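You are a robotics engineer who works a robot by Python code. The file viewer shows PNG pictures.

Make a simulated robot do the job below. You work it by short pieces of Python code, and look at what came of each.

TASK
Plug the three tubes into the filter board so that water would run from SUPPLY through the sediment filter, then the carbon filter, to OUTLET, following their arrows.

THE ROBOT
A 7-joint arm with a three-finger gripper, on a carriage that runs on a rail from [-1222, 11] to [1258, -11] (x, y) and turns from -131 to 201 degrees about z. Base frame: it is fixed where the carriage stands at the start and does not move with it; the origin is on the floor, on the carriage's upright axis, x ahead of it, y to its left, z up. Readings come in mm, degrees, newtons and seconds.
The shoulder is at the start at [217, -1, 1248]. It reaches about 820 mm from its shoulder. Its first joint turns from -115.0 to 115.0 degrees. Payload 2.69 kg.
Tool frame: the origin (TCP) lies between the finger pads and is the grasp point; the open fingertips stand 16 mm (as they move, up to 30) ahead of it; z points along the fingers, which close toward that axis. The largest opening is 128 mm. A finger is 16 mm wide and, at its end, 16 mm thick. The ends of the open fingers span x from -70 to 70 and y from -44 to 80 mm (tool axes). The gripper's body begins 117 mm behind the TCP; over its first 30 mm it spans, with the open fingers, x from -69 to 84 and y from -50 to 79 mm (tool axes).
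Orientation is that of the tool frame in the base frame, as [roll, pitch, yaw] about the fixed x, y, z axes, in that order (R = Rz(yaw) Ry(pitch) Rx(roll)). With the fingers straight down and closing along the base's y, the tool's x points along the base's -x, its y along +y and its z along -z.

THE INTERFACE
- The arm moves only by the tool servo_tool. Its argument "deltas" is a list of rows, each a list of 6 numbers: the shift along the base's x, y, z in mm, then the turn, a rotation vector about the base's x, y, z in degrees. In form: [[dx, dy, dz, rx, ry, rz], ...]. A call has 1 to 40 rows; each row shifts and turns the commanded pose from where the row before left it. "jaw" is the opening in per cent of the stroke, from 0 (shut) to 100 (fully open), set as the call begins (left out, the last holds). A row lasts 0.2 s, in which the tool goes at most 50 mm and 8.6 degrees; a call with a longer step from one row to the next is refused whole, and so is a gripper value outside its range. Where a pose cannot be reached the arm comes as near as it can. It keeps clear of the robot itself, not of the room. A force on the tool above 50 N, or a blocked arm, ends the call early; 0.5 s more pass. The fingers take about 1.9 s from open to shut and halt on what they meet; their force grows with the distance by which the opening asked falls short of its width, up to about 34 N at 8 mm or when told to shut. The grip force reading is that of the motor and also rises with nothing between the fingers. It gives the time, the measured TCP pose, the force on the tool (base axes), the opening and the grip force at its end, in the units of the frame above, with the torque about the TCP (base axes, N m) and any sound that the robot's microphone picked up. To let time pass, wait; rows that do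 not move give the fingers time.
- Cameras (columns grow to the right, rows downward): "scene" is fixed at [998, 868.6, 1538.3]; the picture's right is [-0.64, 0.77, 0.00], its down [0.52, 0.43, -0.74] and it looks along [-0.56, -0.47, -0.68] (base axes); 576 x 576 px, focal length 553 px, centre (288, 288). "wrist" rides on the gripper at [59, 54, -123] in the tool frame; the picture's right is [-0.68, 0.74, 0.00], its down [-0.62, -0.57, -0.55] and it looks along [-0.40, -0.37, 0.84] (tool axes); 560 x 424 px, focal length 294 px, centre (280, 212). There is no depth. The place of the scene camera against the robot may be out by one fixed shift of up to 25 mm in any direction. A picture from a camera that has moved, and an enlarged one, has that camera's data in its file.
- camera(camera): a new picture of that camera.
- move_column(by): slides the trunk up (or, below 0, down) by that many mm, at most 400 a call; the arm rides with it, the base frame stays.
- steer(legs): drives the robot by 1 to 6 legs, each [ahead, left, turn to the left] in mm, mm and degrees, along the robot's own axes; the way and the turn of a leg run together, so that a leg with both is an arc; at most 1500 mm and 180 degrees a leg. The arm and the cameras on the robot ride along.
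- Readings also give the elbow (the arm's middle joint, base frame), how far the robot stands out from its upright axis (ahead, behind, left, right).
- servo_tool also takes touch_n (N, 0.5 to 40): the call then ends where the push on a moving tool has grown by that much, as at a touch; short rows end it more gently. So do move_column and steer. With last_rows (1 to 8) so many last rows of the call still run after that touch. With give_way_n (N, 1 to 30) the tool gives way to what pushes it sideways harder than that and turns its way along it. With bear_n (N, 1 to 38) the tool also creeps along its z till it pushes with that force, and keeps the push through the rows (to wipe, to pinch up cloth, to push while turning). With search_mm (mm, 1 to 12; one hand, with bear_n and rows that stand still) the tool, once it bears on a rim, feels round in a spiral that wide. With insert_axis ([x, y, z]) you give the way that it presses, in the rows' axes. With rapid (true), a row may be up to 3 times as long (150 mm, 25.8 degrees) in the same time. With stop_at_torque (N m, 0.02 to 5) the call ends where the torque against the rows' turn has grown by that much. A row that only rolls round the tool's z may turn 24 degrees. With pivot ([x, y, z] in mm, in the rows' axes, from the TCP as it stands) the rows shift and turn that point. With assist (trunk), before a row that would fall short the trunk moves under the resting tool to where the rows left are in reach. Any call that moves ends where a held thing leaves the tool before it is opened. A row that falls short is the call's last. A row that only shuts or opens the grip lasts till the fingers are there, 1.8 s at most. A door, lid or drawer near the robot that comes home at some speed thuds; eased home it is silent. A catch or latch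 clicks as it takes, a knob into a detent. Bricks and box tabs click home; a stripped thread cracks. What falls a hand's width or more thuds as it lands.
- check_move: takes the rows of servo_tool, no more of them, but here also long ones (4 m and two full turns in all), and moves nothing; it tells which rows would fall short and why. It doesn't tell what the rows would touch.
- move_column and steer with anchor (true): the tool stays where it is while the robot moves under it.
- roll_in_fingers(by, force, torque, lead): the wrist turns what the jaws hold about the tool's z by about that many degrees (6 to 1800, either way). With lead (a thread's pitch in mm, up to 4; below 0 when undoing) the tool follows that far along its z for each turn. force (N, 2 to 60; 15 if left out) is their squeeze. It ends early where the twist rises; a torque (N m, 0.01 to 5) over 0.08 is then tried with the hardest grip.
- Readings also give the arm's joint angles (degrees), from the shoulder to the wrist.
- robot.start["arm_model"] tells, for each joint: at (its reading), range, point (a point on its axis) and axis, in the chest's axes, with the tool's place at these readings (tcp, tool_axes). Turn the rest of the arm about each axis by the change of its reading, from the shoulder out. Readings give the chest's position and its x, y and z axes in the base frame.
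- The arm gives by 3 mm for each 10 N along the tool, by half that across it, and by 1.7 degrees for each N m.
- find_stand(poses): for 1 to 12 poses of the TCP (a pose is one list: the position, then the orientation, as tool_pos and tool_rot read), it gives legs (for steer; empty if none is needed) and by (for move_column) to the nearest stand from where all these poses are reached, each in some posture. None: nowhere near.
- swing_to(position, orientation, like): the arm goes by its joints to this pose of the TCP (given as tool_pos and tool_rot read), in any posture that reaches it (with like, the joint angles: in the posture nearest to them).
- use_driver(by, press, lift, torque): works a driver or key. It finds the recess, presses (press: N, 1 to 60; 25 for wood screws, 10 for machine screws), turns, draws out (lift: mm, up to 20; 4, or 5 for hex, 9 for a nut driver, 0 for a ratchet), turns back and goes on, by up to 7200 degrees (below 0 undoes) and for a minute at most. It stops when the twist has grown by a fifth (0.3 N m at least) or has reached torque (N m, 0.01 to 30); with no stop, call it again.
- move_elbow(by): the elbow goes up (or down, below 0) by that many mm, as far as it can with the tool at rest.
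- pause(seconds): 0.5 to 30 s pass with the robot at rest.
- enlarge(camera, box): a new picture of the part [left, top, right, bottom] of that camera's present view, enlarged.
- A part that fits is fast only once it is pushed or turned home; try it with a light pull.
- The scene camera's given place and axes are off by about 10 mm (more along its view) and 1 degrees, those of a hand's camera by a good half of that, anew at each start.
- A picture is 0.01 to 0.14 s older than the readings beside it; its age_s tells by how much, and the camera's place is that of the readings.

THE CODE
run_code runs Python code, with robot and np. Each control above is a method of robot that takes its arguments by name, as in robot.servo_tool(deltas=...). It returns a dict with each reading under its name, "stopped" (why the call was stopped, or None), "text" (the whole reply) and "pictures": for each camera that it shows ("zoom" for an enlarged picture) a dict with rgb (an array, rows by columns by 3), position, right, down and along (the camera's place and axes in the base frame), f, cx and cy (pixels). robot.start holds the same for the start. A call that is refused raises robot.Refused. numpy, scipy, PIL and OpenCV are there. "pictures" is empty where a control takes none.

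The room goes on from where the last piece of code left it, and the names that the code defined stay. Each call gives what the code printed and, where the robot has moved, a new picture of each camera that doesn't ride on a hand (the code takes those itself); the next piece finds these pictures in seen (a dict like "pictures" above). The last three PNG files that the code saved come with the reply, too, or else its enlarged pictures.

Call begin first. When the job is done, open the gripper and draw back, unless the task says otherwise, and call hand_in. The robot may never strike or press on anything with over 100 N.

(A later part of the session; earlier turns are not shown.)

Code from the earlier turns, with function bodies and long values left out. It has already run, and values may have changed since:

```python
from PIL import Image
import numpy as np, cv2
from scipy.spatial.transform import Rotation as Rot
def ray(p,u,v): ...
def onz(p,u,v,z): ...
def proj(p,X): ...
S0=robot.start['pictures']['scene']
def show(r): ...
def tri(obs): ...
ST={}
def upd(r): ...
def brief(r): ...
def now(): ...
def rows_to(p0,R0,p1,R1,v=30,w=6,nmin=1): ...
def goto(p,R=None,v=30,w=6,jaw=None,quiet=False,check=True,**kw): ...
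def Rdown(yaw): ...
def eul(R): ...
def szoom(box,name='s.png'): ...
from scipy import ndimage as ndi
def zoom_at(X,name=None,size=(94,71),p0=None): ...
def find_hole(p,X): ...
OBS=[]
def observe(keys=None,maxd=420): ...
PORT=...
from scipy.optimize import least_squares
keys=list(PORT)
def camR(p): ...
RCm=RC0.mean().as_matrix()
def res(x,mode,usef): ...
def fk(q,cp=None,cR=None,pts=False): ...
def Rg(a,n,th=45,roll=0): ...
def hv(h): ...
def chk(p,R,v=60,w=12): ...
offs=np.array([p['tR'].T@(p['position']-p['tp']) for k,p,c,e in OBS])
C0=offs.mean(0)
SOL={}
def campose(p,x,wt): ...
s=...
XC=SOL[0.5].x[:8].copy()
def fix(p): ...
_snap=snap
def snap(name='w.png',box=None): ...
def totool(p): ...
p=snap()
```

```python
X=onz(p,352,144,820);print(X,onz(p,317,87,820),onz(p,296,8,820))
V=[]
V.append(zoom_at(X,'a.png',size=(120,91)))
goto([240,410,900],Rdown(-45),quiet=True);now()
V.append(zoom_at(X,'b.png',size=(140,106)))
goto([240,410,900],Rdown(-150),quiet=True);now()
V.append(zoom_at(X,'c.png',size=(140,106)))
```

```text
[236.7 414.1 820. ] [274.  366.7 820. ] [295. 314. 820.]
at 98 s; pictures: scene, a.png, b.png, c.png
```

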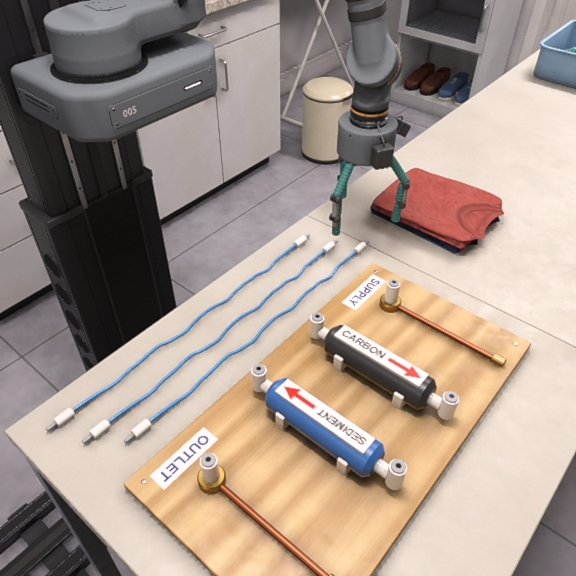

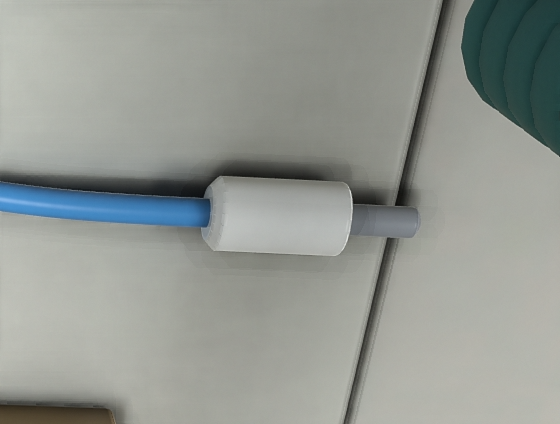

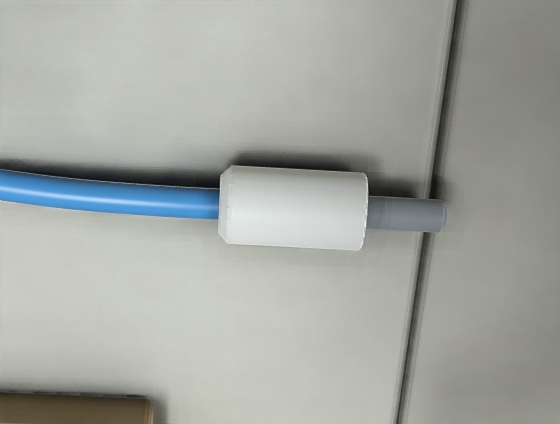

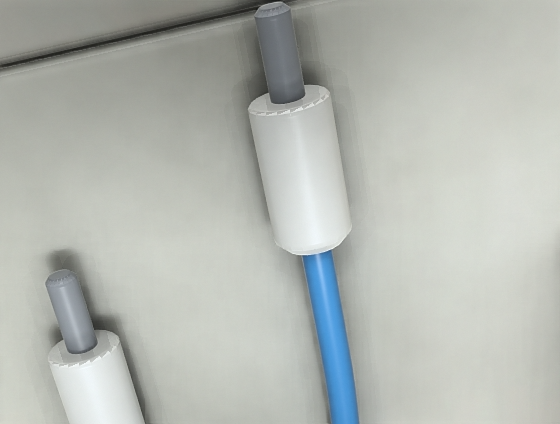

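```python
from scipy.spatial import ConvexHull
from PIL import ImageDraw
def projn(p,X):
    r=np.asarray(X,float)-p['position']; z=r@p['along']
    return np.c_[p['cx']+p['f']*(r@p['right'])/z,p['cy']+p['f']*(r@p['down'])/z]
def circ(C,a,r,n=48):
    u=np.cross(a,[0.3,0.5,0.81]);u/=np.linalg.norm(u);v=np.cross(a,u);t=np.linspace(0,2*np.pi,n,endpoint=False)
    return C+r*(np.outer(np.cos(t),u)+np.outer(np.sin(t),v))
DIM=np.array([7.5,28,3.2,16.])
def parts(F,a,D):
    rs,L,rt,Lt=D
    return {'s':np.r_[circ(F,a,rs-.3),circ(F-a*.4,a,rs),circ(F-a*(L-2),a,rs),circ(F-a*L,a,rs-2)],'t':np.r_[circ(F,a,rt),circ(F+a*(Lt-1),a,rt),circ(F+a*Lt,a,rt-.8)]}
def sdist(P2,pts):
    h=ConvexHull(P2);return (np.asarray(pts,float)@h.equations[:,:2].T+h.equations[:,2]).max(1)
def fitplug(views,F0,a0,dims=False,zfix=None,prior=0.02):
    a0=np.array(a0,float);a0/=np.linalg.norm(a0);u=np.cross(a0,[0.3,0.5,0.81]);u/=np.linalg.norm(u);v=np.cross(a0,u)
    def un(x):
        a=a0+u*x[3]/30+v*x[4]/30;return x[:3],a/np.linalg.norm(a),(x[5:9] if dims else DIM)
    def rs(x):
        F,a,D=un(x);pp=parts(F,a,D);out=[]
        for p,cl in views:
            for k,pt in cl.items():
                if len(pt): out+=list(sdist(projn(p,pp[k]),pt)*np.linalg.norm(F-p['position'])/p['f'])
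        out+=list(prior*(x[:3]-F0))+list(prior*x[3:5])
        if zfix is not None: out+=[3*(F[2]-zfix),30*a[2]]
        return np.array(out)
    s=least_squares(rs,np.r_[F0,0,0,DIM if dims else []],loss='soft_l1',f_scale=0.3)
    F,a,D=un(s.x);return F,a,D,np.sqrt(np.mean(s.fun**2))
def draw(p,F,a,name,extra=None,pts=None):
    im=Image.fromarray(p['rgb']).copy();d=ImageDraw.Draw(im)
    if F is not None:
      for k,P in parts(F,a,DIM).items():
        P2=projn(p,P);h=P2[ConvexHull(P2).vertices];d.line([tuple(q-.5) for q in np.r_[h,h[:1]]],fill=(255,0,0))
    for P in extra or []:
        P2=projn(p,P);d.line([tuple(q-.5) for q in np.r_[P2,P2[:1]]],fill=(255,255,0))
    for q in (pts if pts is not None else []): d.point(tuple(q),fill=(0,255,0))
    if name: im.save(name)
    return im
views=[(V[0],{'s':[(225,176),(340,181),(220,251),(335,256),(353,215),(201,225)],'t':[(360,204),(410,206),(360,236),(410,237),(420,221)]}),
(V[1],{'s':[(235,165),(360,172),(232,245),(355,250),(368,205),(219,210)],'t':[(375,196),(438,199),(372,229),(436,232),(447,215)]}),
(V[2],{'s':[(249,115),(274,240),(332,100),(352,225),(312,255),(312,85)],'t':[(256,20),(268,90),(291,15),(304,88),(272,2)]})]
F,a,D,e=fitplug(views,X+[-14,0,0],[-1,0,0],dims=True);print(F,np.round(a,3).tolist(),np.round(D,2).tolist(),e)
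DIM=D.copy()
for p,n in zip(V,'abc'):draw(p,F,a,n+'.png')
```

```text
[220.6 418.9 807.7] [-0.999, 0.02, -0.026] [7.52, 27.75, 3.14, 16.0] 0.17252361732597282
at 98 s; pictures: a.png, b.png, c.png
```

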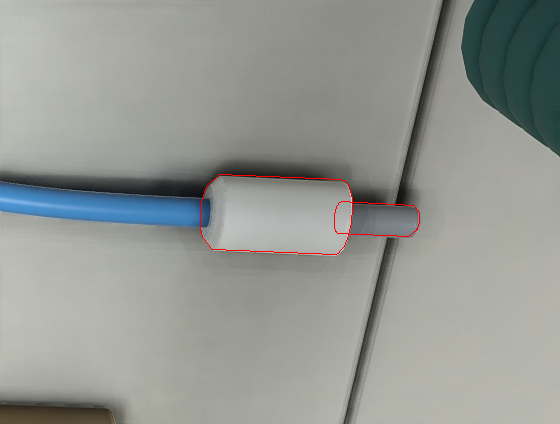

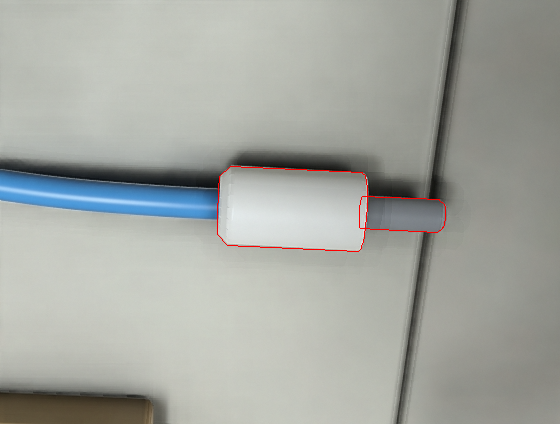

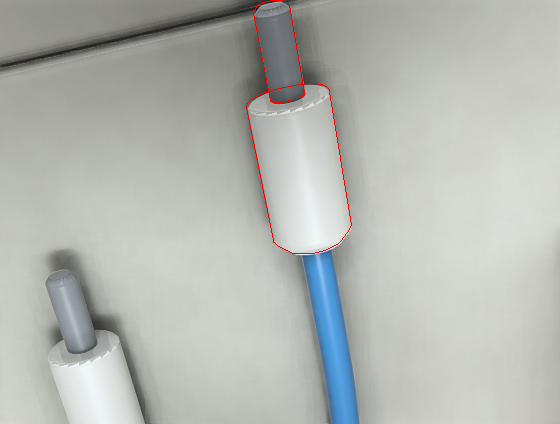

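```python
DIM=np.array([7.5,28,3.17,16.])
PL={'3b':(F.copy(),a.copy())}
def setjaw(j):
    r=upd(robot.servo_tool(deltas=[[0]*6],jaw=j));r=now();return r
FP={}
for j,n in((30,'a'),(15,'b')):
    r=setjaw(j);g=r['finger_gap'];print(g)
    p=totool(snap(None,[210,130,350,236]));FP[j]=p
    rr=g/2+8;ex=[]
    for az in (90,210,330):
        for z in (20,30): ex.append(circ(hv(az)*rr+[0,0,z],np.array([0,0,1.]),8))
    im=draw(p,None,None,n+'.png',ex)
Image.fromarray(FP[15]['rgb']).save('c.png')
```

```text
38.5
19.5
at 101 s; pictures: scene, a.png, b.png, c.png
```

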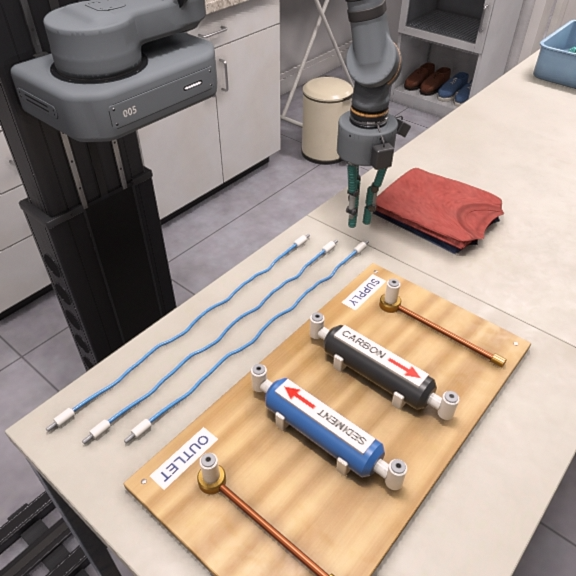

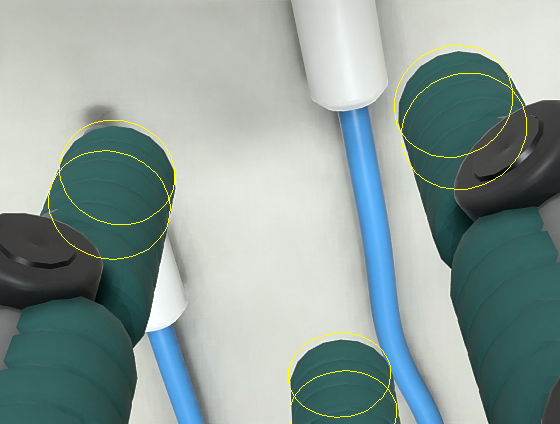

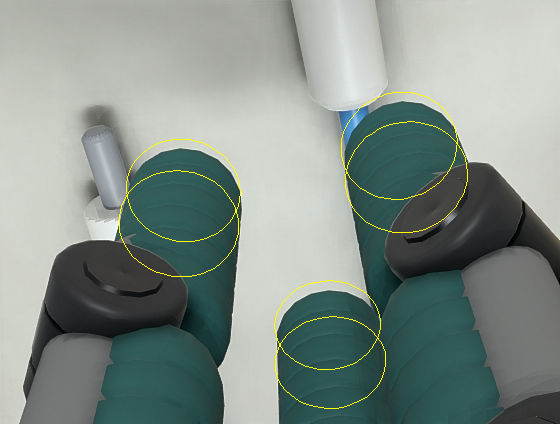

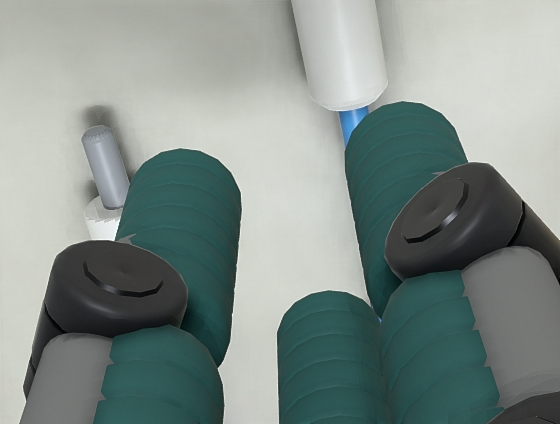

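```python
ZP=26.0; RP=17.9
def grasp_pose(P,a,n,th=45,roll=0):
    R0=Rg(a,n,th,0)
    return np.array(P)-R0@np.array([0,-RP/2,ZP]),Rg(a,n,th,roll)
base=totool(snap(None,[210,110,350,216]))
ims=[]
for roll in(0,120,-120):
    tp,R=grasp_pose([0,0,0],[0,0,-1],[1,0,0],45,roll)
    at=R.T@[0,0,-1.];Pt=R.T@(-tp);Ft=Pt+at*14
    im=draw(base,Ft,at,None,[circ(Ft+at*19,at,3.4),circ(Ft+at*19,at,8.5)]);ims.append(np.array(im))
for im,n in zip(ims,'abc'):Image.fromarray(im).save(n+'.png')
def chkpath(poses):
    p,R=ST['p'],ST['R'];rows=[]
    for p1,R1 in poses:
        rows+=rows_to(p,R,p1,R1,150,30);p,R=np.array(p1,float),R1
    r=robot.check_move(deltas=rows);print(len(rows),r['text'])
F,a=PL['3b'];a=a*[1,1,0];a/=np.linalg.norm(a)
for roll in(0,120):
    g=grasp_pose(F-14*a,a,[0,0,1],45,roll);i=grasp_pose(PORT['supply']+[0,0,14],[0,0,-1],hv(180),45,roll)
    chkpath([(g[0]+[0,0,80],g[1]),g,(g[0]+[0,0,100],g[1]),(i[0]+[0,0,40],i[1]),i])
```

```text
10 every row is in reach
10 every row is in reach
at 101 s; pictures: scene, a.png, b.png, c.png
```

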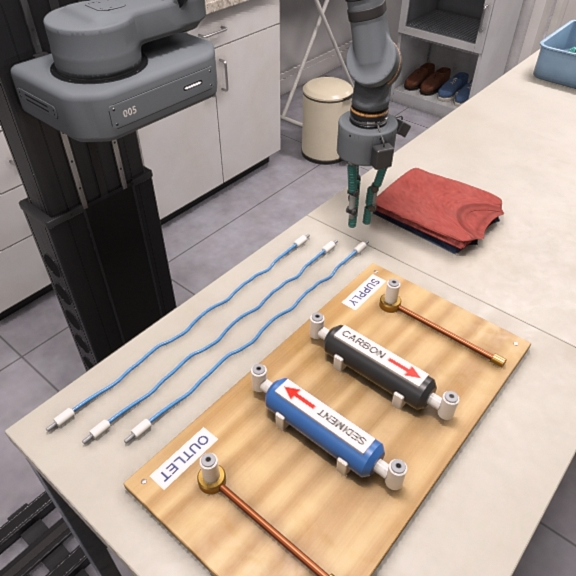

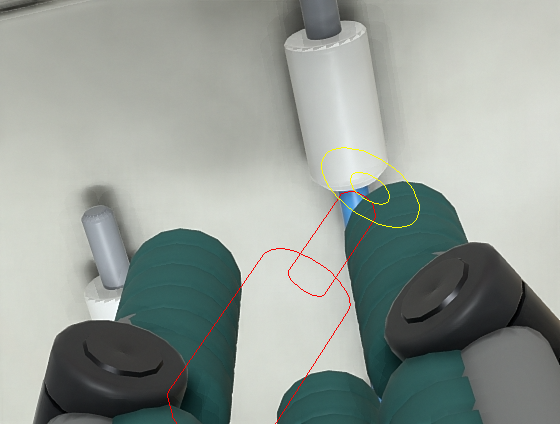

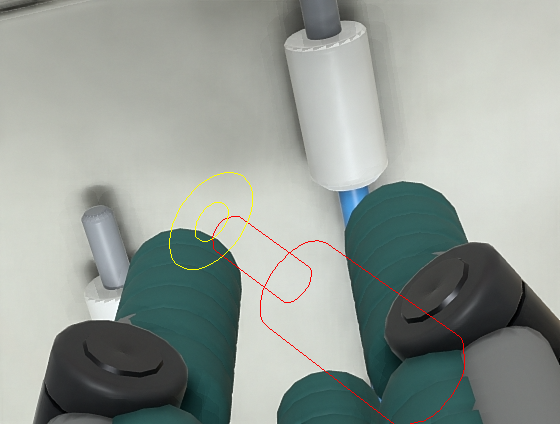

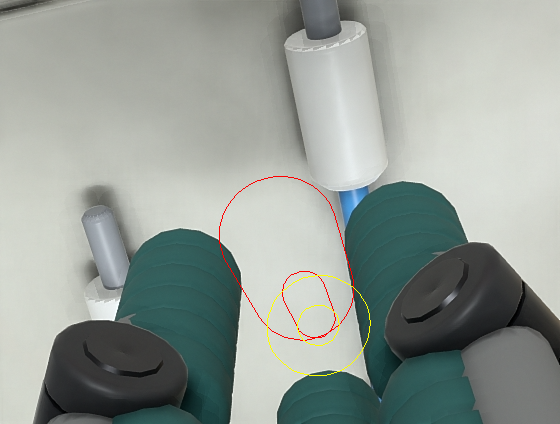

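```python
SP=15.0
F,a=PL['3b'];a=a*[1,1,0];a/=np.linalg.norm(a)
gp,gR=grasp_pose(F-SP*a,a,[0,0,1],45,120)
goto([260,410,930],quiet=True)
goto(gp+[0,0,90],gR,jaw=24)
goto(gp+[0,0,25],gR,v=15);r=now();brief(r)
p=zoom_at(F-8*a,None,size=(140,106));draw(p,F,a,'a.png')
snap('w.png');
szoom([310,190,410,290]);
```

```text
t 105.1 pos [248.2, 418.3, 922.3] rot [-153.4, -37.9, 139.3] F [-0.2, 0.4, 0.0] M [0.02, 0.01, 0.02] gap 30.2 gf 0.1 stop None
   q [-80.8, 95.9, 68.4, 104.4, 53.3, 55.4, 24.8]
t 106.6 pos [248.0, 418.5, 856.9] rot [-153.0, -37.9, 139.5] F [1.1, -0.7, -1.1] M [0.01, -0.02, 0.03] gap 30.2 gf 0.1 stop None
   q [-78.2, 93.3, 80.5, 96.1, 56.8, 54.1, 20.5]
t 107.1 pos [248.2, 418.5, 857.2] rot [-153.1, -38.0, 139.5] F [1.4, -0.3, 0.3] M [-0.04, -0.01, 0.0] gap 30.2 gf 0.0 stop None
   q [-78.3, 93.4, 80.4, 96.2, 56.9, 54.0, 20.5]
at 107 s; pictures: scene, a.png, w.png, s.png
```

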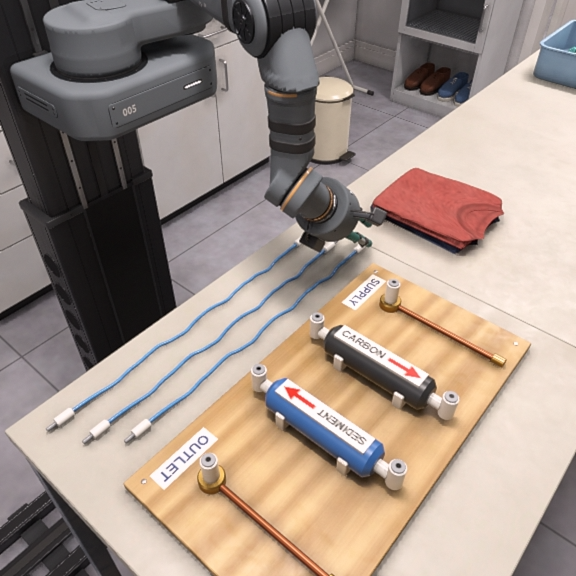

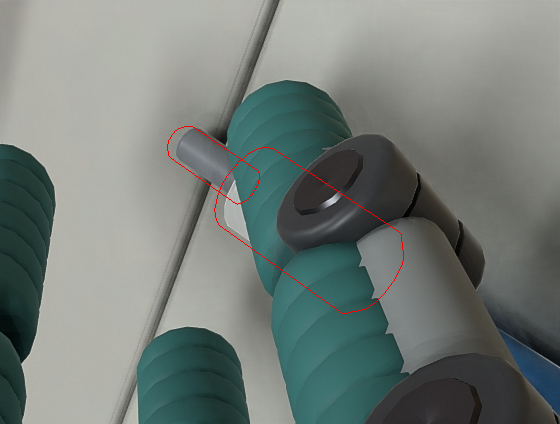

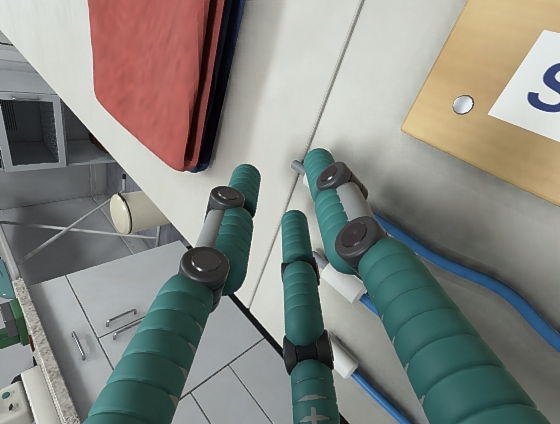

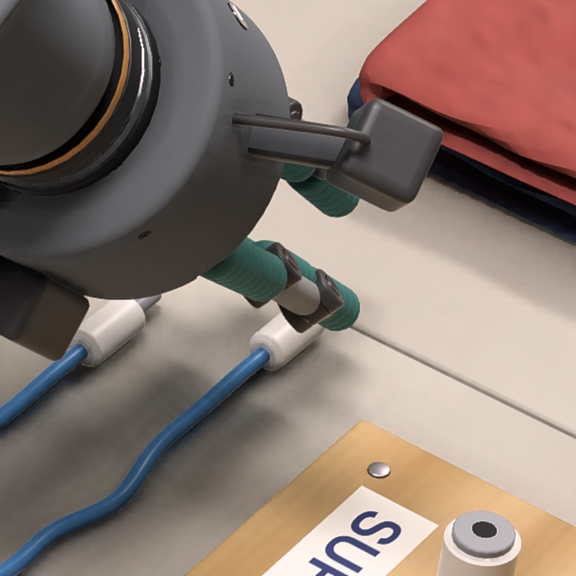

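```python
def rel(d,n=1,rv=(0,0,0),quiet=False,**kw):
    row=[float(x)/n for x in list(d)+list(rv)]
    r=upd(robot.servo_tool(deltas=[row]*n,**kw))
    if not quiet or r['stopped']: brief(r)
    return r
print(gp)
rel([0.5,0,-17],4,touch_n=4)
now();p=zoom_at(F-8*a,None,size=(140,106));draw(p,F,a,'a.png');print(p['tp'])
rel([0,0,-14],20,touch_n=3)
r=now();brief(r);print(r['mean force']);p=zoom_at(F-8*a,None,size=(140,106));draw(p,F,a,'b.png');print(p['tp'])
szoom([310,190,410,290]);
```

```text
[247.6 418.3 832.4]
t 108.2 pos [249.0, 418.4, 839.9] rot [-153.1, -37.8, 139.4] F [0.1, 1.1, 0.1] M [0.03, 0.01, 0.0] gap 30.2 gf 0.1 stop None
   q [-77.2, 92.5, 83.9, 93.5, 57.4, 53.8, 19.5]
[248.3 418.3 839.7]
t 111.4 pos [248.5, 417.8, 835.0] rot [-153.1, -37.9, 139.4] F [-0.1, -0.1, -0.4] M [-0.02, -0.01, -0.03] gap 30.2 gf 0.1 stop stopped in row 11: the force on the tool changed by as much as was asked; the commanded pose now lies on the row's line, as far along as the tool got
   q [-76.9, 92.2, 84.9, 92.7, 57.8, 53.6, 19.2]
   ! stopped in row 11: the force on the tool changed by as much as was asked; the commanded pose now lies on the row's line, as far along as the tool got
t 111.9 pos [248.3, 417.7, 835.0] rot [-153.1, -37.9, 139.4] F [-0.2, 0.2, 0.4] M [0.01, -0.04, -0.03] gap 30.2 gf 0.0 stop None
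   q [-77.0, 92.3, 84.9, 92.8, 57.8, 53.6, 19.2]
[0.23, 0.12, 0.18]
[248.3 417.5 834.9]
at 112 s; pictures: scene, a.png, b.png, s.png
```

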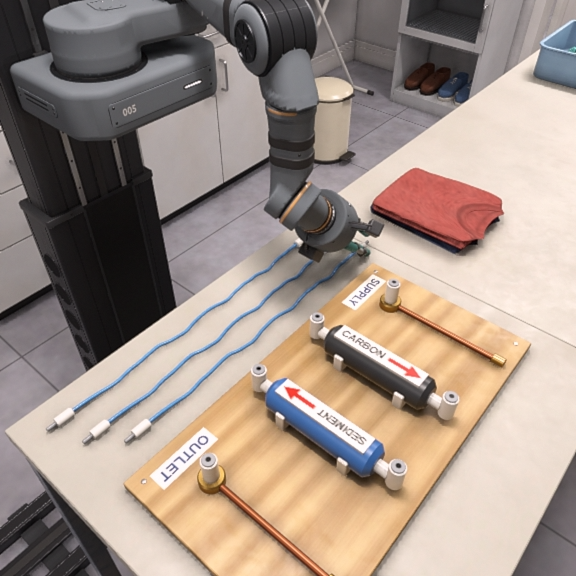

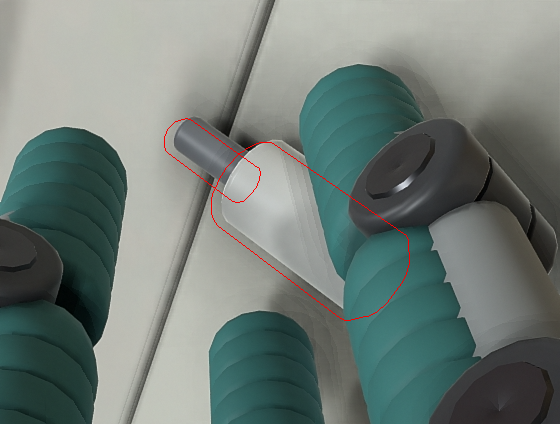

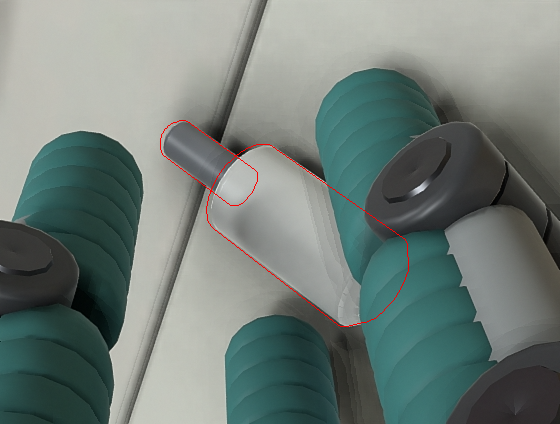

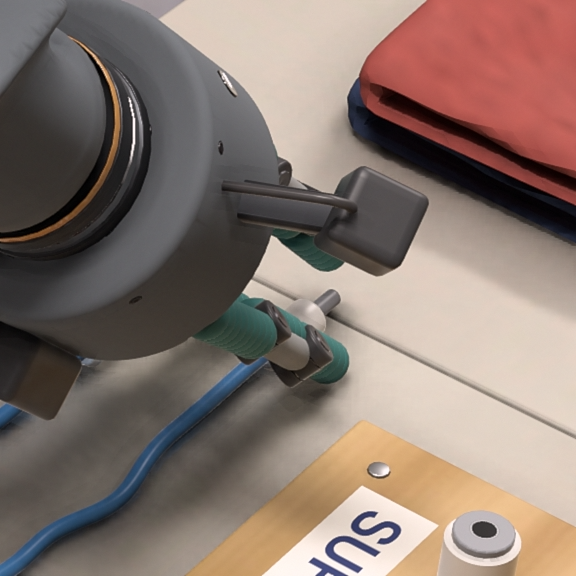

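```python
r=setjaw(18);print(r['finger_gap'])
rel([0,0,-5],12,touch_n=3)
r=now();print(r['mean force'],r['tool_pos'])
r=setjaw(0);brief(r);print(r['mean force'])
p=zoom_at(F-8*a,None,size=(140,106));draw(p,F,a,'b.png');print(p['tp'])
szoom([310,190,410,290]);
```

```text
23.1
t 115.3 pos [248.5, 418.9, 834.4] rot [-153.1, -37.8, 139.9] F [-0.5, 0.2, -0.9] M [0.01, -0.01, 0.0] gap 23.1 gf 0.1 stop stopped in row 9: the force on the tool changed by as much as was asked; the commanded pose now lies on the row's line, as far along as the tool got
   q [-76.4, 91.5, 85.3, 92.2, 57.3, 53.7, 19.4]
   ! stopped in row 9: the force on the tool changed by as much as was asked; the commanded pose now lies on the row's line, as far along as the tool got
[-0.48, -0.11, 0.76] [248.5, 418.9, 834.4]
t 117.0 pos [248.5, 418.9, 834.4] rot [-153.1, -37.8, 139.9] F [-0.1, 0.0, 0.2] M [0.0, 0.02, -0.01] gap 18.9 gf 34.6 stop None
   q [-76.4, 91.5, 85.3, 92.2, 57.3, 53.7, 19.4]
[-0.01, 0.07, -0.18]
[248.2 418.8 833. ]
at 117 s; pictures: scene, b.png, s.png
```

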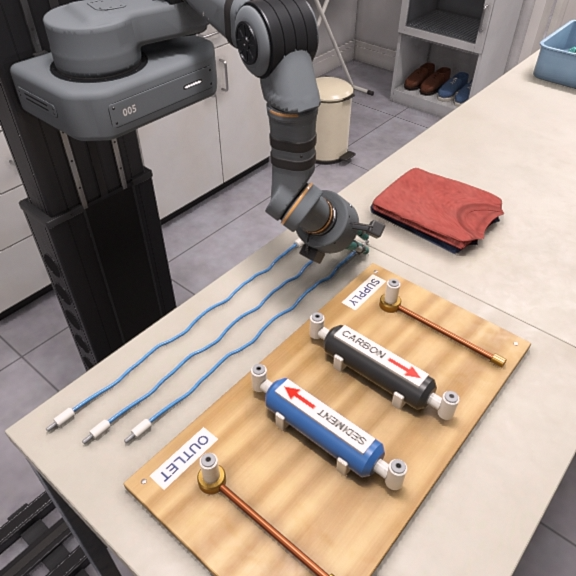

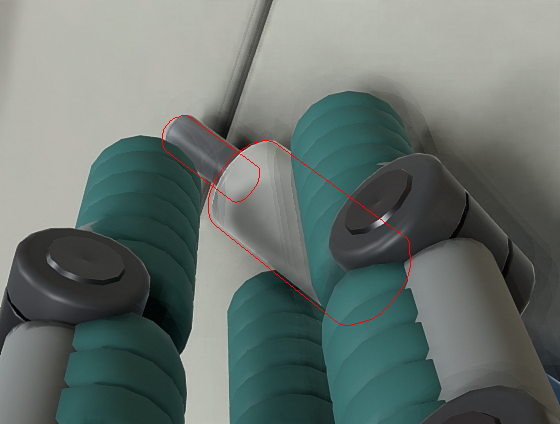

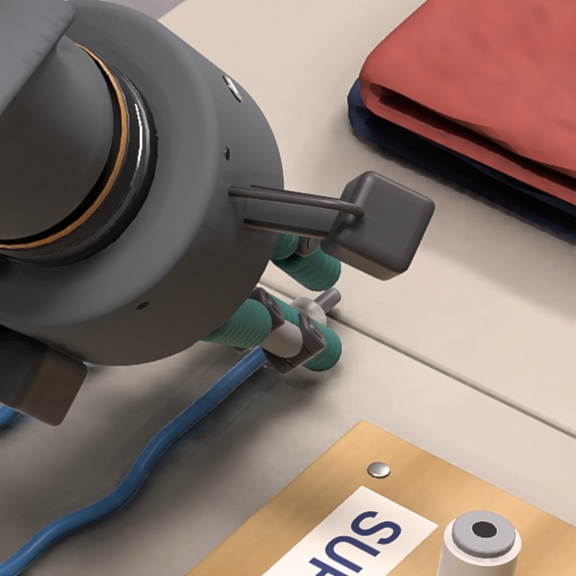

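```python
BOX=[228,128,322,199]
h0=totool(snap('a.png',BOX))
rel([10,0,40],8)
r=now();print(r['mean force'])
h1=totool(snap('b.png',BOX))
szoom([280,160,420,300]);
```

```text
t 119.0 pos [257.6, 417.3, 873.8] rot [-153.1, -37.8, 139.9] F [-0.1, 0.0, -0.2] M [0.02, 0.03, -0.01] gap 18.9 gf 33.7 stop None
   q [-76.5, 93.1, 77.4, 98.9, 54.6, 54.2, 20.6]
[0.36, 0.37, -0.25]
at 120 s; pictures: scene, a.png, b.png, s.png
```

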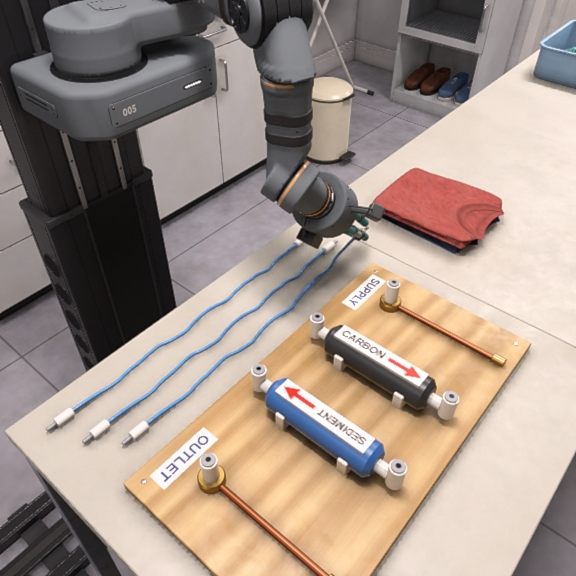

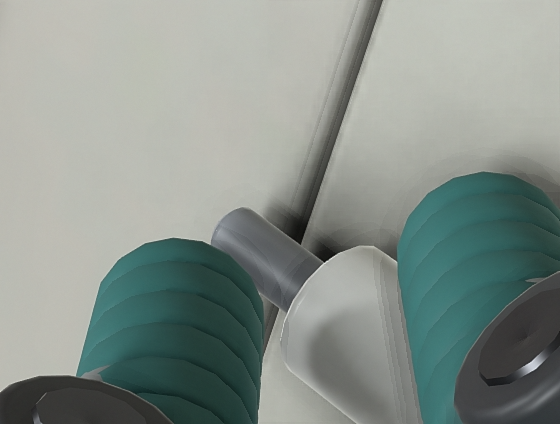

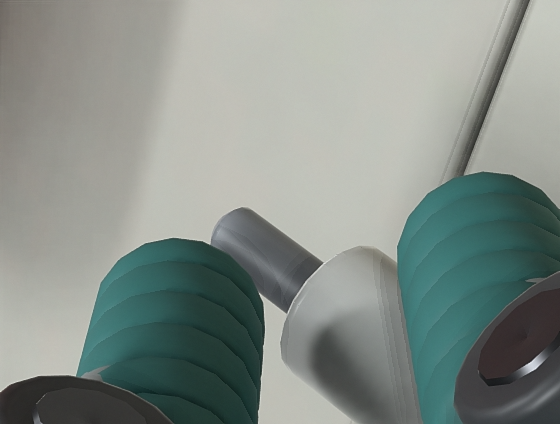

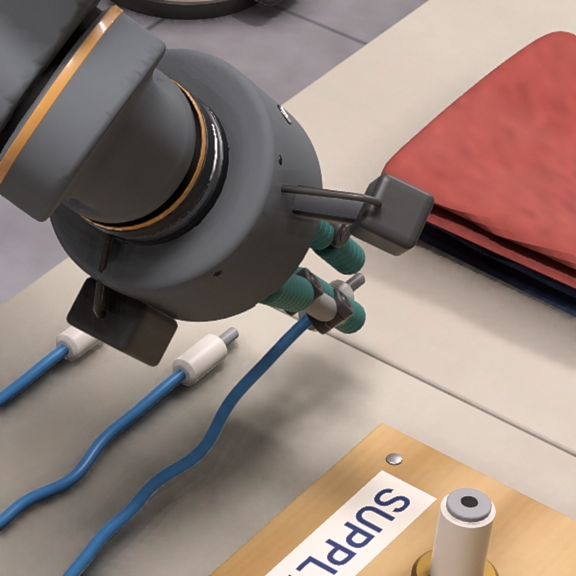

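```python
H={}
q=fix(h0['raw']);Ft0=q['tR'].T@(F-q['tp']);at0=q['tR'].T@a
cl={'t':[(250,210),(318,258),(263,297),(285,311),(214,230),(232,211)],'s':[(360,246),(325,263),(287,315),(281,345),(300,385),(345,418)]}
Ft,at,_,e=fitplug([(h1,cl)],Ft0,at0,prior=0.3);print(Ft0,Ft,np.round(at0,3).tolist(),np.round(at,3).tolist(),e)
H['F'],H['a']=Ft,at;H['n']=q['tR'].T@[0,0,1.]
draw(h1,Ft,at,'a.png')
def pose_for(Fw,aw,nw):
    def fr(a,n):
        a=np.array(a,float)/np.linalg.norm(a);n=np.array(n,float)-a*(a@n);n/=np.linalg.norm(n);return np.c_[a,n,np.cross(a,n)]
    R=fr(aw,nw)@fr(H['a'],H['n']).T
    return np.array(Fw,float)-R@H['F'],R
def pitch(h,ang):
    c,s=np.cos(np.radians(ang)),np.sin(np.radians(ang))
    return hv(h)*c-np.array([0,0,s]),hv(h)*s+np.array([0,0,c])
path=[pose_for([255,430,890],*pitch(179,30)),pose_for([295,470,920],*pitch(179,60)),pose_for([335,540,925],*pitch(180,90))]
chkpath(path)
for P,R in path[:2]: goto(P,R,v=10,w=4)
now();snap('b.png',BOX);
```

```text
[ 1.2 -0.9 37.4] [ 0.9 -0.5 37.2] [0.614, -0.344, 0.71] [0.616, -0.34, 0.711] 0.1269440075420217
5 every row is in reach
t 121.6 pos [266.7, 430.8, 925.2] rot [-171.8, -12.7, 148.4] F [-0.6, -0.9, -0.3] M [0.01, 0.01, 0.02] gap 18.9 gf 33.9 stop None
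   q [-73.5, 69.5, 53.0, 116.1, 50.3, 21.3, 63.5]
t 123.7 pos [286.2, 471.0, 955.4] rot [172.9, 12.8, 148.4] F [0.6, 0.0, 0.6] M [-0.01, 0.02, -0.03] gap 18.9 gf 34.0 stop None
   q [-47.5, 16.5, 49.4, 110.3, -34.0, 35.4, 163.9]
at 124 s; pictures: scene, a.png, b.png
```

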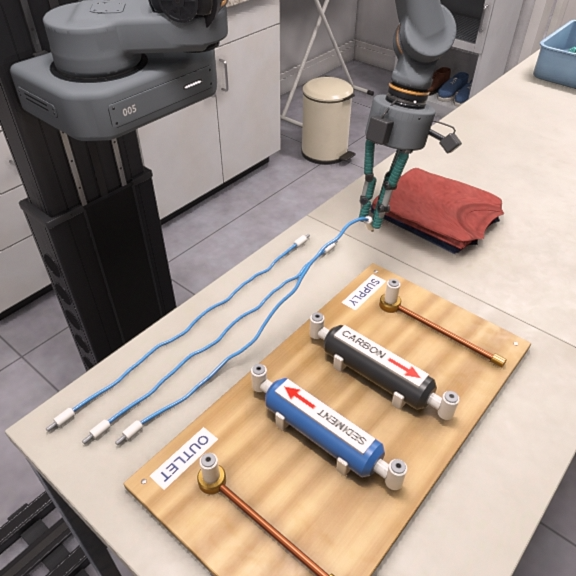

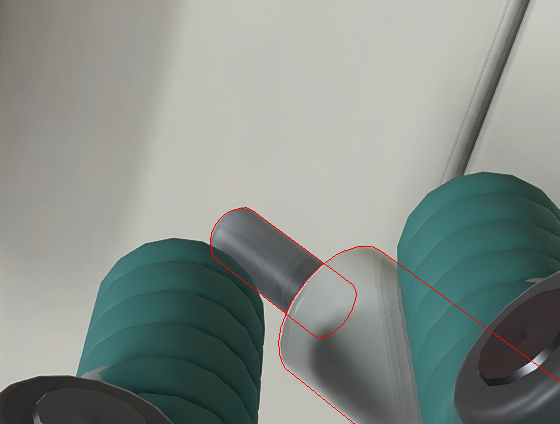

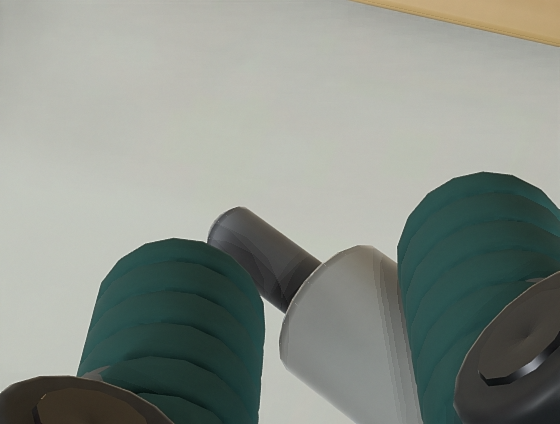

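```python
hov=pose_for(PORT['supply']+[0,0,30],*pitch(180,90));end=pose_for(PORT['supply'],*pitch(180,90))
rows=rows_to(ST['p'],ST['R'],*path[2],10,4)+rows_to(*path[2],*hov,10,4)+rows_to(*hov,*end,10,4)
c=robot.check_move(deltas=rows);print(c['text'])
if 'every row' in c['text']:
    goto(*path[2],v=10,w=4);goto(*hov,v=8,w=4);now()
    p=snap(None,BOX);draw(p,p['tp']+p['tR']@H['F'],p['tR']@H['a'],'a.png',[circ(PORT['supply'],np.array([0,0,1.]),r_) for r_ in(3.4,8.5)])
    szoom([345,225,441,321])
```

```text
every row is in reach
t 126.6 pos [309.0, 541.5, 954.1] rot [154.8, 37.9, 141.2] F [0.5, 0.6, -0.1] M [0.0, 0.03, 0.01] gap 18.9 gf 33.4 stop None
   q [-43.8, 5.0, 77.0, 61.0, -61.3, 91.0, 149.0]
t 127.9 pos [315.8, 556.8, 927.6] rot [154.2, 38.3, 141.3] F [0.2, 0.1, 0.9] M [0.01, 0.02, -0.03] gap 18.9 gf 34.0 stop None
   q [-42.1, 4.4, 83.8, 52.2, -63.0, 92.7, 146.7]
at 129 s; pictures: scene, a.png, s.png
```

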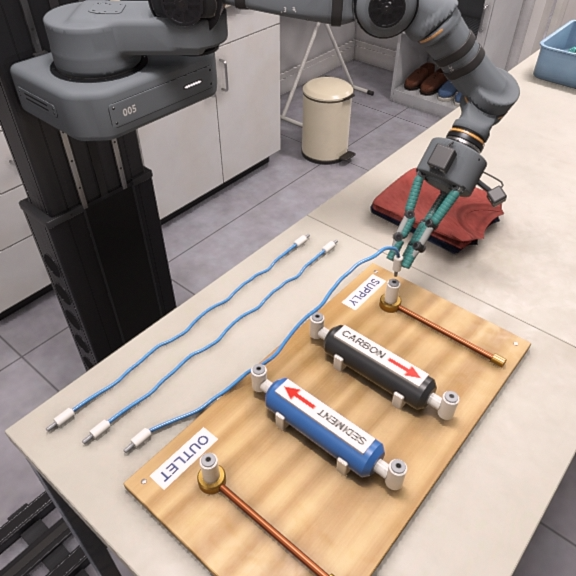

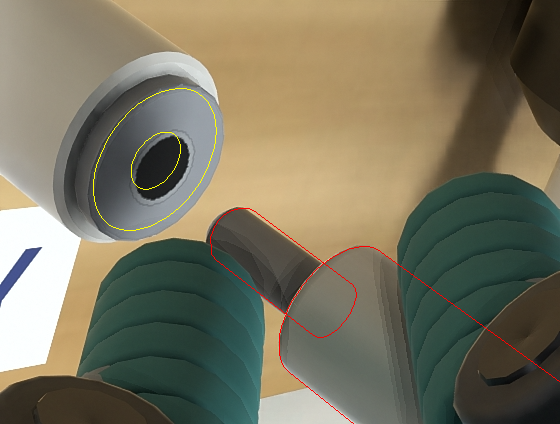

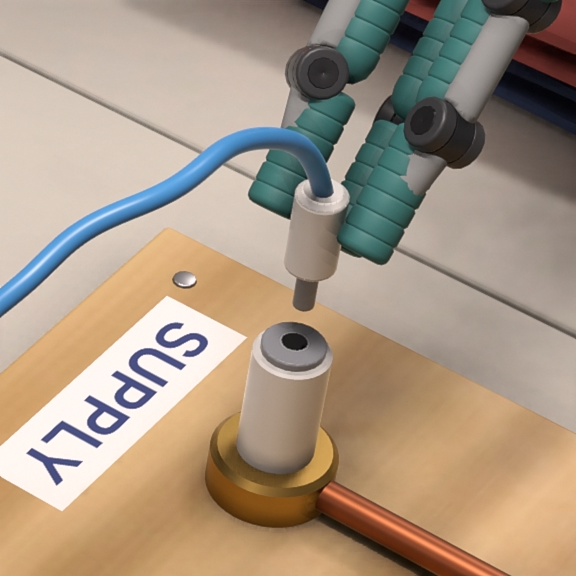

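```python
UP=np.array([0,0,1.])
def edgepts(p,F,a,rng=6):
    img=ndi.gaussian_filter(p['rgb'].astype(float),(0.8,0.8,0));pp=parts(F,a,DIM);P2={k:projn(p,v) for k,v in pp.items()};cl={}
    def samp(q): return np.stack([ndi.map_coordinates(img[...,c],[q[:,1]-.5,q[:,0]-.5],order=1,mode='nearest') for c in range(3)],1)
    for k in 'st':
        h=P2[k][ConvexHull(P2[k]).vertices];h=np.r_[h,h[:1]];L=np.r_[0,np.cumsum(np.linalg.norm(np.diff(h,axis=0),axis=1))];out=[]
        for s in np.arange(0,L[-1],4):
            i=min(np.searchsorted(L,s,side='right')-1,len(h)-2);t=(h[i+1]-h[i])/(L[i+1]-L[i]);c=h[i]+t*(s-L[i]);n=np.array([t[1],-t[0]])
            if sdist(P2['t' if k=='s' else 's'],[c])[0]<4: continue
            if not(8<c[0]<p['rgb'].shape[1]-8 and 8<c[1]<p['rgb'].shape[0]-8): continue
            ts=np.arange(-rng-3,rng+3.01,.5);col=samp(c+np.outer(ts,n));g=np.linalg.norm(col[2:]-col[:-2],axis=1)
            g=g*np.exp(-(ts[1:-1]/(1.3*rng))**2)
            j=int(np.argmax(g[5:-5]))+5
            ci=col[j+1-5];m=ci.mean()
            if g[j]<6 or ci[1]-ci[0]>0.15*m+4 or abs(ci[2]-ci[0])>0.3*m+4 or (k=='s' and m<60): continue
            out.append(c+n*ts[j+1])
        cl[k]=np.array(out).reshape(-1,2)
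    return cl
def autofit(ps,F,a,rngs=(8,5,3),**kw):
    F0,a0=F,a
    for rg in rngs:
        vs=[(p,edgepts(p,F,a,rg)) for p in ps];F,a,_,e=fitplug(vs,F,a,**kw)
    return F,a,e,vs
def pin(p,X,uv):
    o,d=ray(p,*uv);q=dict(p);q['position']=X-d*((X-o)@d);return q
def drawv(vs,F,a,names='ab',X=None):
    for (p,cl),n in zip(vs,names):
        draw(p,F,a,n+'.png',None if X is None else [circ(X,UP,3.4)],np.concatenate([np.reshape(v,(-1,2)) for v in cl.values()]))
# scene camera calibration from the six holes
sobs=[]
for k,uv in [('supply',(393,284)),('carbL',(317,317)),('carbR',(451,396)),('sedL',(259,369)),('sedR',(398,466)),('outlet',(209,460))]:
    z=szoom([uv[0]-48,uv[1]-48,uv[0]+48,uv[1]+48],None);h=find_hole(z,onz(S0,*uv,880))
    print(k,h);sobs.append((k,z,h[0]))
def sfix(p,x=None):
    x=XS if x is None else x
    R=camR(p)@Rot.from_rotvec(x[3:6],degrees=True).as_matrix();q=dict(p);q.update(position=p['position']+x[:3],right=R[:,0],down=R[:,1],along=R[:,2]);return q
s=least_squares(lambda x:np.r_[np.concatenate([(proj(sfix(z,x),PORT[k])-c)/3.6 for k,z,c in sobs]),x[:3]/40,x[3:]/2],np.zeros(6));XS=s.x;print(XS,s.fun)
SZ={k:(z,c) for k,z,c in sobs}
```

```text
supply None
Traceback (most recent call last):
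  File "code24", line 34, in <module>
    print(k,h);sobs.append((k,z,h[0]))
                                ~^^^
TypeError: 'NoneType' object is not subscriptable
at 131 s; pictures: 227_zoom.png
```

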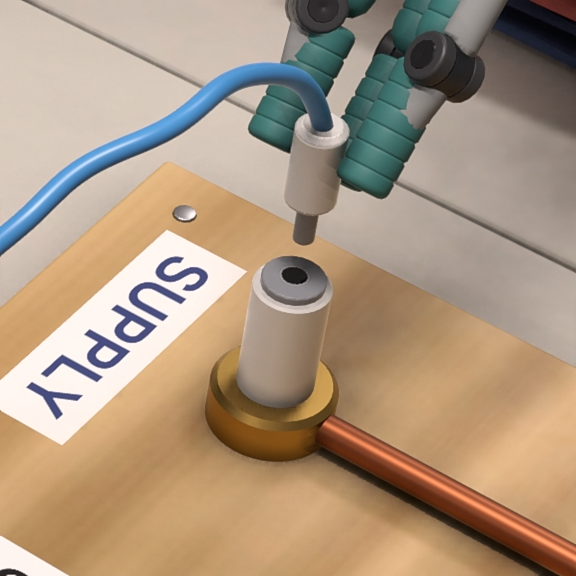

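```python
def dark_near(p,uv,rad=30):
    g=ndi.gaussian_filter(p['rgb'].astype(float).mean(2),1);yy,xx=np.mgrid[:g.shape[0],:g.shape[1]]
    m=np.hypot(xx-uv[0],yy-uv[1])<rad;gs=ndi.gaussian_filter(g,3);j=np.argmin(np.where(m,gs,999));y,x=np.unravel_index(j,g.shape)
    th=g[y,x]+35;lab,n=ndi.label(g<th);ys,xs=np.nonzero(lab==lab[y,x])
    return np.array([xs.mean()+.5,ys.mean()+.5]),2*np.sqrt(np.linalg.eigvalsh(np.cov(xs,ys)))
sobs=[]
for k,uv in [('supply',(393,284)),('carbL',(317,317)),('carbR',(451,396)),('sedL',(259,369)),('sedR',(398,466)),('outlet',(209,460))]:
    z=szoom([uv[0]-48,uv[1]-48,uv[0]+48,uv[1]+48],None);h=dark_near(z,(288,285),22)
    print(k,h);sobs.append((k,z,h[0]))
def sfix(p,x=None):
    x=XS if x is None else x
    R=camR(p)@Rot.from_rotvec(x[3:6],degrees=True).as_matrix();q=dict(p);q.update(position=p['position']+x[:3],right=R[:,0],down=R[:,1],along=R[:,2]);return q
s=least_squares(lambda x:np.r_[np.concatenate([(proj(sfix(z,x),PORT[k])-c)/3.6 for k,z,c in sobs]),x[:3]/40,x[3:]/2],np.zeros(6));XS=s.x;print(XS,s.fun)
SZ={k:(z,c) for k,z,c in sobs}
def scene_at(k):
    z0,c=SZ[k];uv={'supply':(393,284),'carbL':(317,317),'carbR':(451,396),'sedL':(259,369),'sedR':(398,466),'outlet':(209,460)}[k]
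    z=szoom([uv[0]-48,uv[1]-48,uv[0]+48,uv[1]+48],None);return pin(sfix(z),PORT[k],c)
k='supply'
ps=scene_at(k);p=snap(None,BOX);h=dark_near(p,proj(p,PORT[k]));print(h)
pw=pin(p,PORT[k],h[0]);sh=pw['position']-p['position'];print('shift',sh)
Fw,aw,e,vs=autofit([pw,ps],p['tp']+sh+p['tR']@H['F'],p['tR']@H['a'])
print(Fw+16*aw-PORT[k],np.round(aw,3).tolist(),e);drawv(vs,Fw,aw,X=PORT[k])
```

```text
supply (array([298.4, 272.3]), array([10.4, 17.2]))
carbL (array([290.7, 283.2]), array([ 9. , 12.8]))
carbR (array([292.4, 288.6]), array([11.6, 16.2]))
sedL (array([286.4, 285. ]), array([11.1, 14. ]))
sedR (array([291.2, 286.1]), array([14.3, 17.7]))
outlet (array([283.4, 283.8]), array([14.9, 17.1]))
[ -2.   -3.6 -23.1  -0.7   0.    0.1] [-0.3  0.6  0.1 -0.4  0.3 -0.1  0.5 -0.6 -0.5 -0.2 -0.1  0.7 -0.  -0.1 -0.6 -0.4  0.   0.1]
(array([161.7, 168.5]), array([21.5, 34.4]))
shift [-0.3  0.5 -0.7]
[-1.2 -0.9 11.6] [-0.035, -0.009, -0.999] 0.1700851437653027
at 131 s; pictures: a.png, b.png
```

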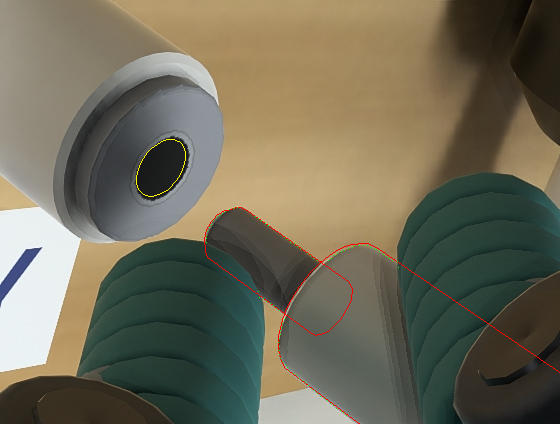

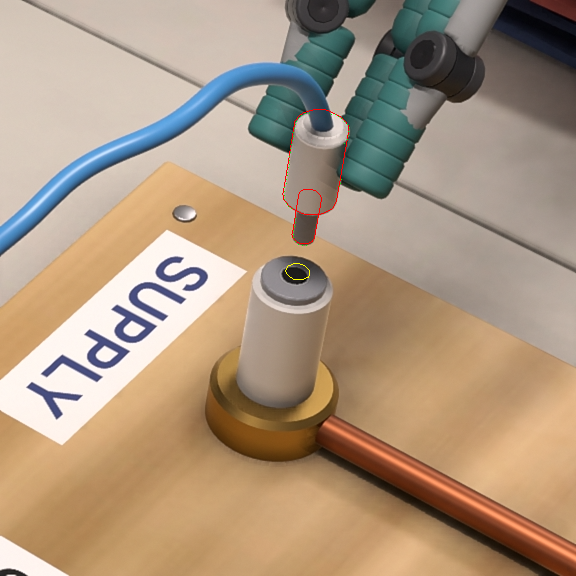

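```python
def dark_near(p,uv,rad=30,dt=20):
    g=ndi.gaussian_filter(p['rgb'].astype(float).mean(2),1);yy,xx=np.mgrid[:g.shape[0],:g.shape[1]]
    m=np.hypot(xx-uv[0],yy-uv[1])<rad;gs=ndi.gaussian_filter(g,3);j=np.argmin(np.where(m,gs,999));y,x=np.unravel_index(j,g.shape)
    th=gs[y,x]+dt;lab,n=ndi.label(ndi.binary_opening(g<th,iterations=2));ys,xs=np.nonzero(ndi.binary_fill_holes(lab==lab[y,x]))
    return np.array([xs.mean()+.5,ys.mean()+.5]),2*np.sqrt(np.linalg.eigvalsh(np.cov(xs,ys)))
tiles=[];so=[]
for kk,z,c in sobs:
    h=dark_near(z,(288,285),22);print(kk,h);so.append((kk,z,h[0]))
    t=Image.fromarray(z['rgb'][240:330,245:335]).resize((270,270),Image.BICUBIC);d=ImageDraw.Draw(t);u,v=(h[0]-[245,240])*3;d.line([u-40,v,u+40,v],fill='yellow');d.line([u,v-40,u,v+40],fill='yellow');tiles.append(np.array(t))
sobs=so
Image.fromarray(np.vstack([np.hstack(tiles[:3]),np.hstack(tiles[3:])])).save('c.png')
s=least_squares(lambda x:np.r_[np.concatenate([(proj(sfix(z,x),PORT[k])-c)/3.6 for k,z,c in sobs]),x[:3]/40,x[3:]/2],np.zeros(6));XS=s.x;print(XS,s.fun)
SZ={k:(z,c) for k,z,c in sobs}
def measure(k,box=None,usescene=True,holeuv=None,**kw):
    now();p=snap(None,box or BOX)
    if holeuv is None: h=dark_near(p,proj(p,PORT[k]));holeuv=h[0];print('hole',h)
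    pw=pin(p,PORT[k],holeuv);sh=pw['position']-p['position']
    ps=[pw,scene_at(k)] if usescene else [pw]
    Fw,aw,e,vs=autofit(ps,p['tp']+sh+p['tR']@H['F'],p['tR']@H['a'],**kw)
    M=dict(F=Fw,a=aw,tip=Fw+16*aw-PORT[k],Ft=p['tR'].T@(Fw-p['tp']-sh),at=p['tR'].T@aw,R=p['tR'],vs=vs,tp=p['tp'])
    print('shift',sh,'tip',np.round(M['tip'],2).tolist(),'axis',np.round(aw,3).tolist(),'e',round(e,2),'Ft',M['Ft'],np.round(M['at'],3).tolist());drawv(vs,Fw,aw,X=PORT[k]);return M
M=measure('supply')
```

```text
supply (array([295. , 275.5]), array([ 7.6, 12.2]))
carbL (array([290.7, 283.3]), array([ 8.6, 12.6]))
carbR (array([292.2, 288.6]), array([11.2, 15.8]))
sedL (array([286.4, 285. ]), array([10.6, 13.7]))
sedR (array([291.2, 286.1]), array([14.1, 17.2]))
outlet (array([283.5, 283.8]), array([14.4, 16.7]))
[  1.1  -5.  -24.4  -0.6   0.3   0. ] [ 0.1  0.4 -0.2 -0.1  0.1  0.   0.4 -0.5 -0.3 -0.3 -0.1  0.6  0.  -0.1 -0.6 -0.3  0.1  0. ]
hole (array([161.6, 168.5]), array([20.9, 33.8]))
shift [-0.3  0.5 -0.7] tip [-2.05, -0.42, 12.32] axis [-0.036, -0.005, -0.999] e 0.13 Ft [ 1.3 -0.5 37.1] [0.636, -0.359, 0.683]
at 131 s; pictures: scene, c.png, a.png, b.png
```

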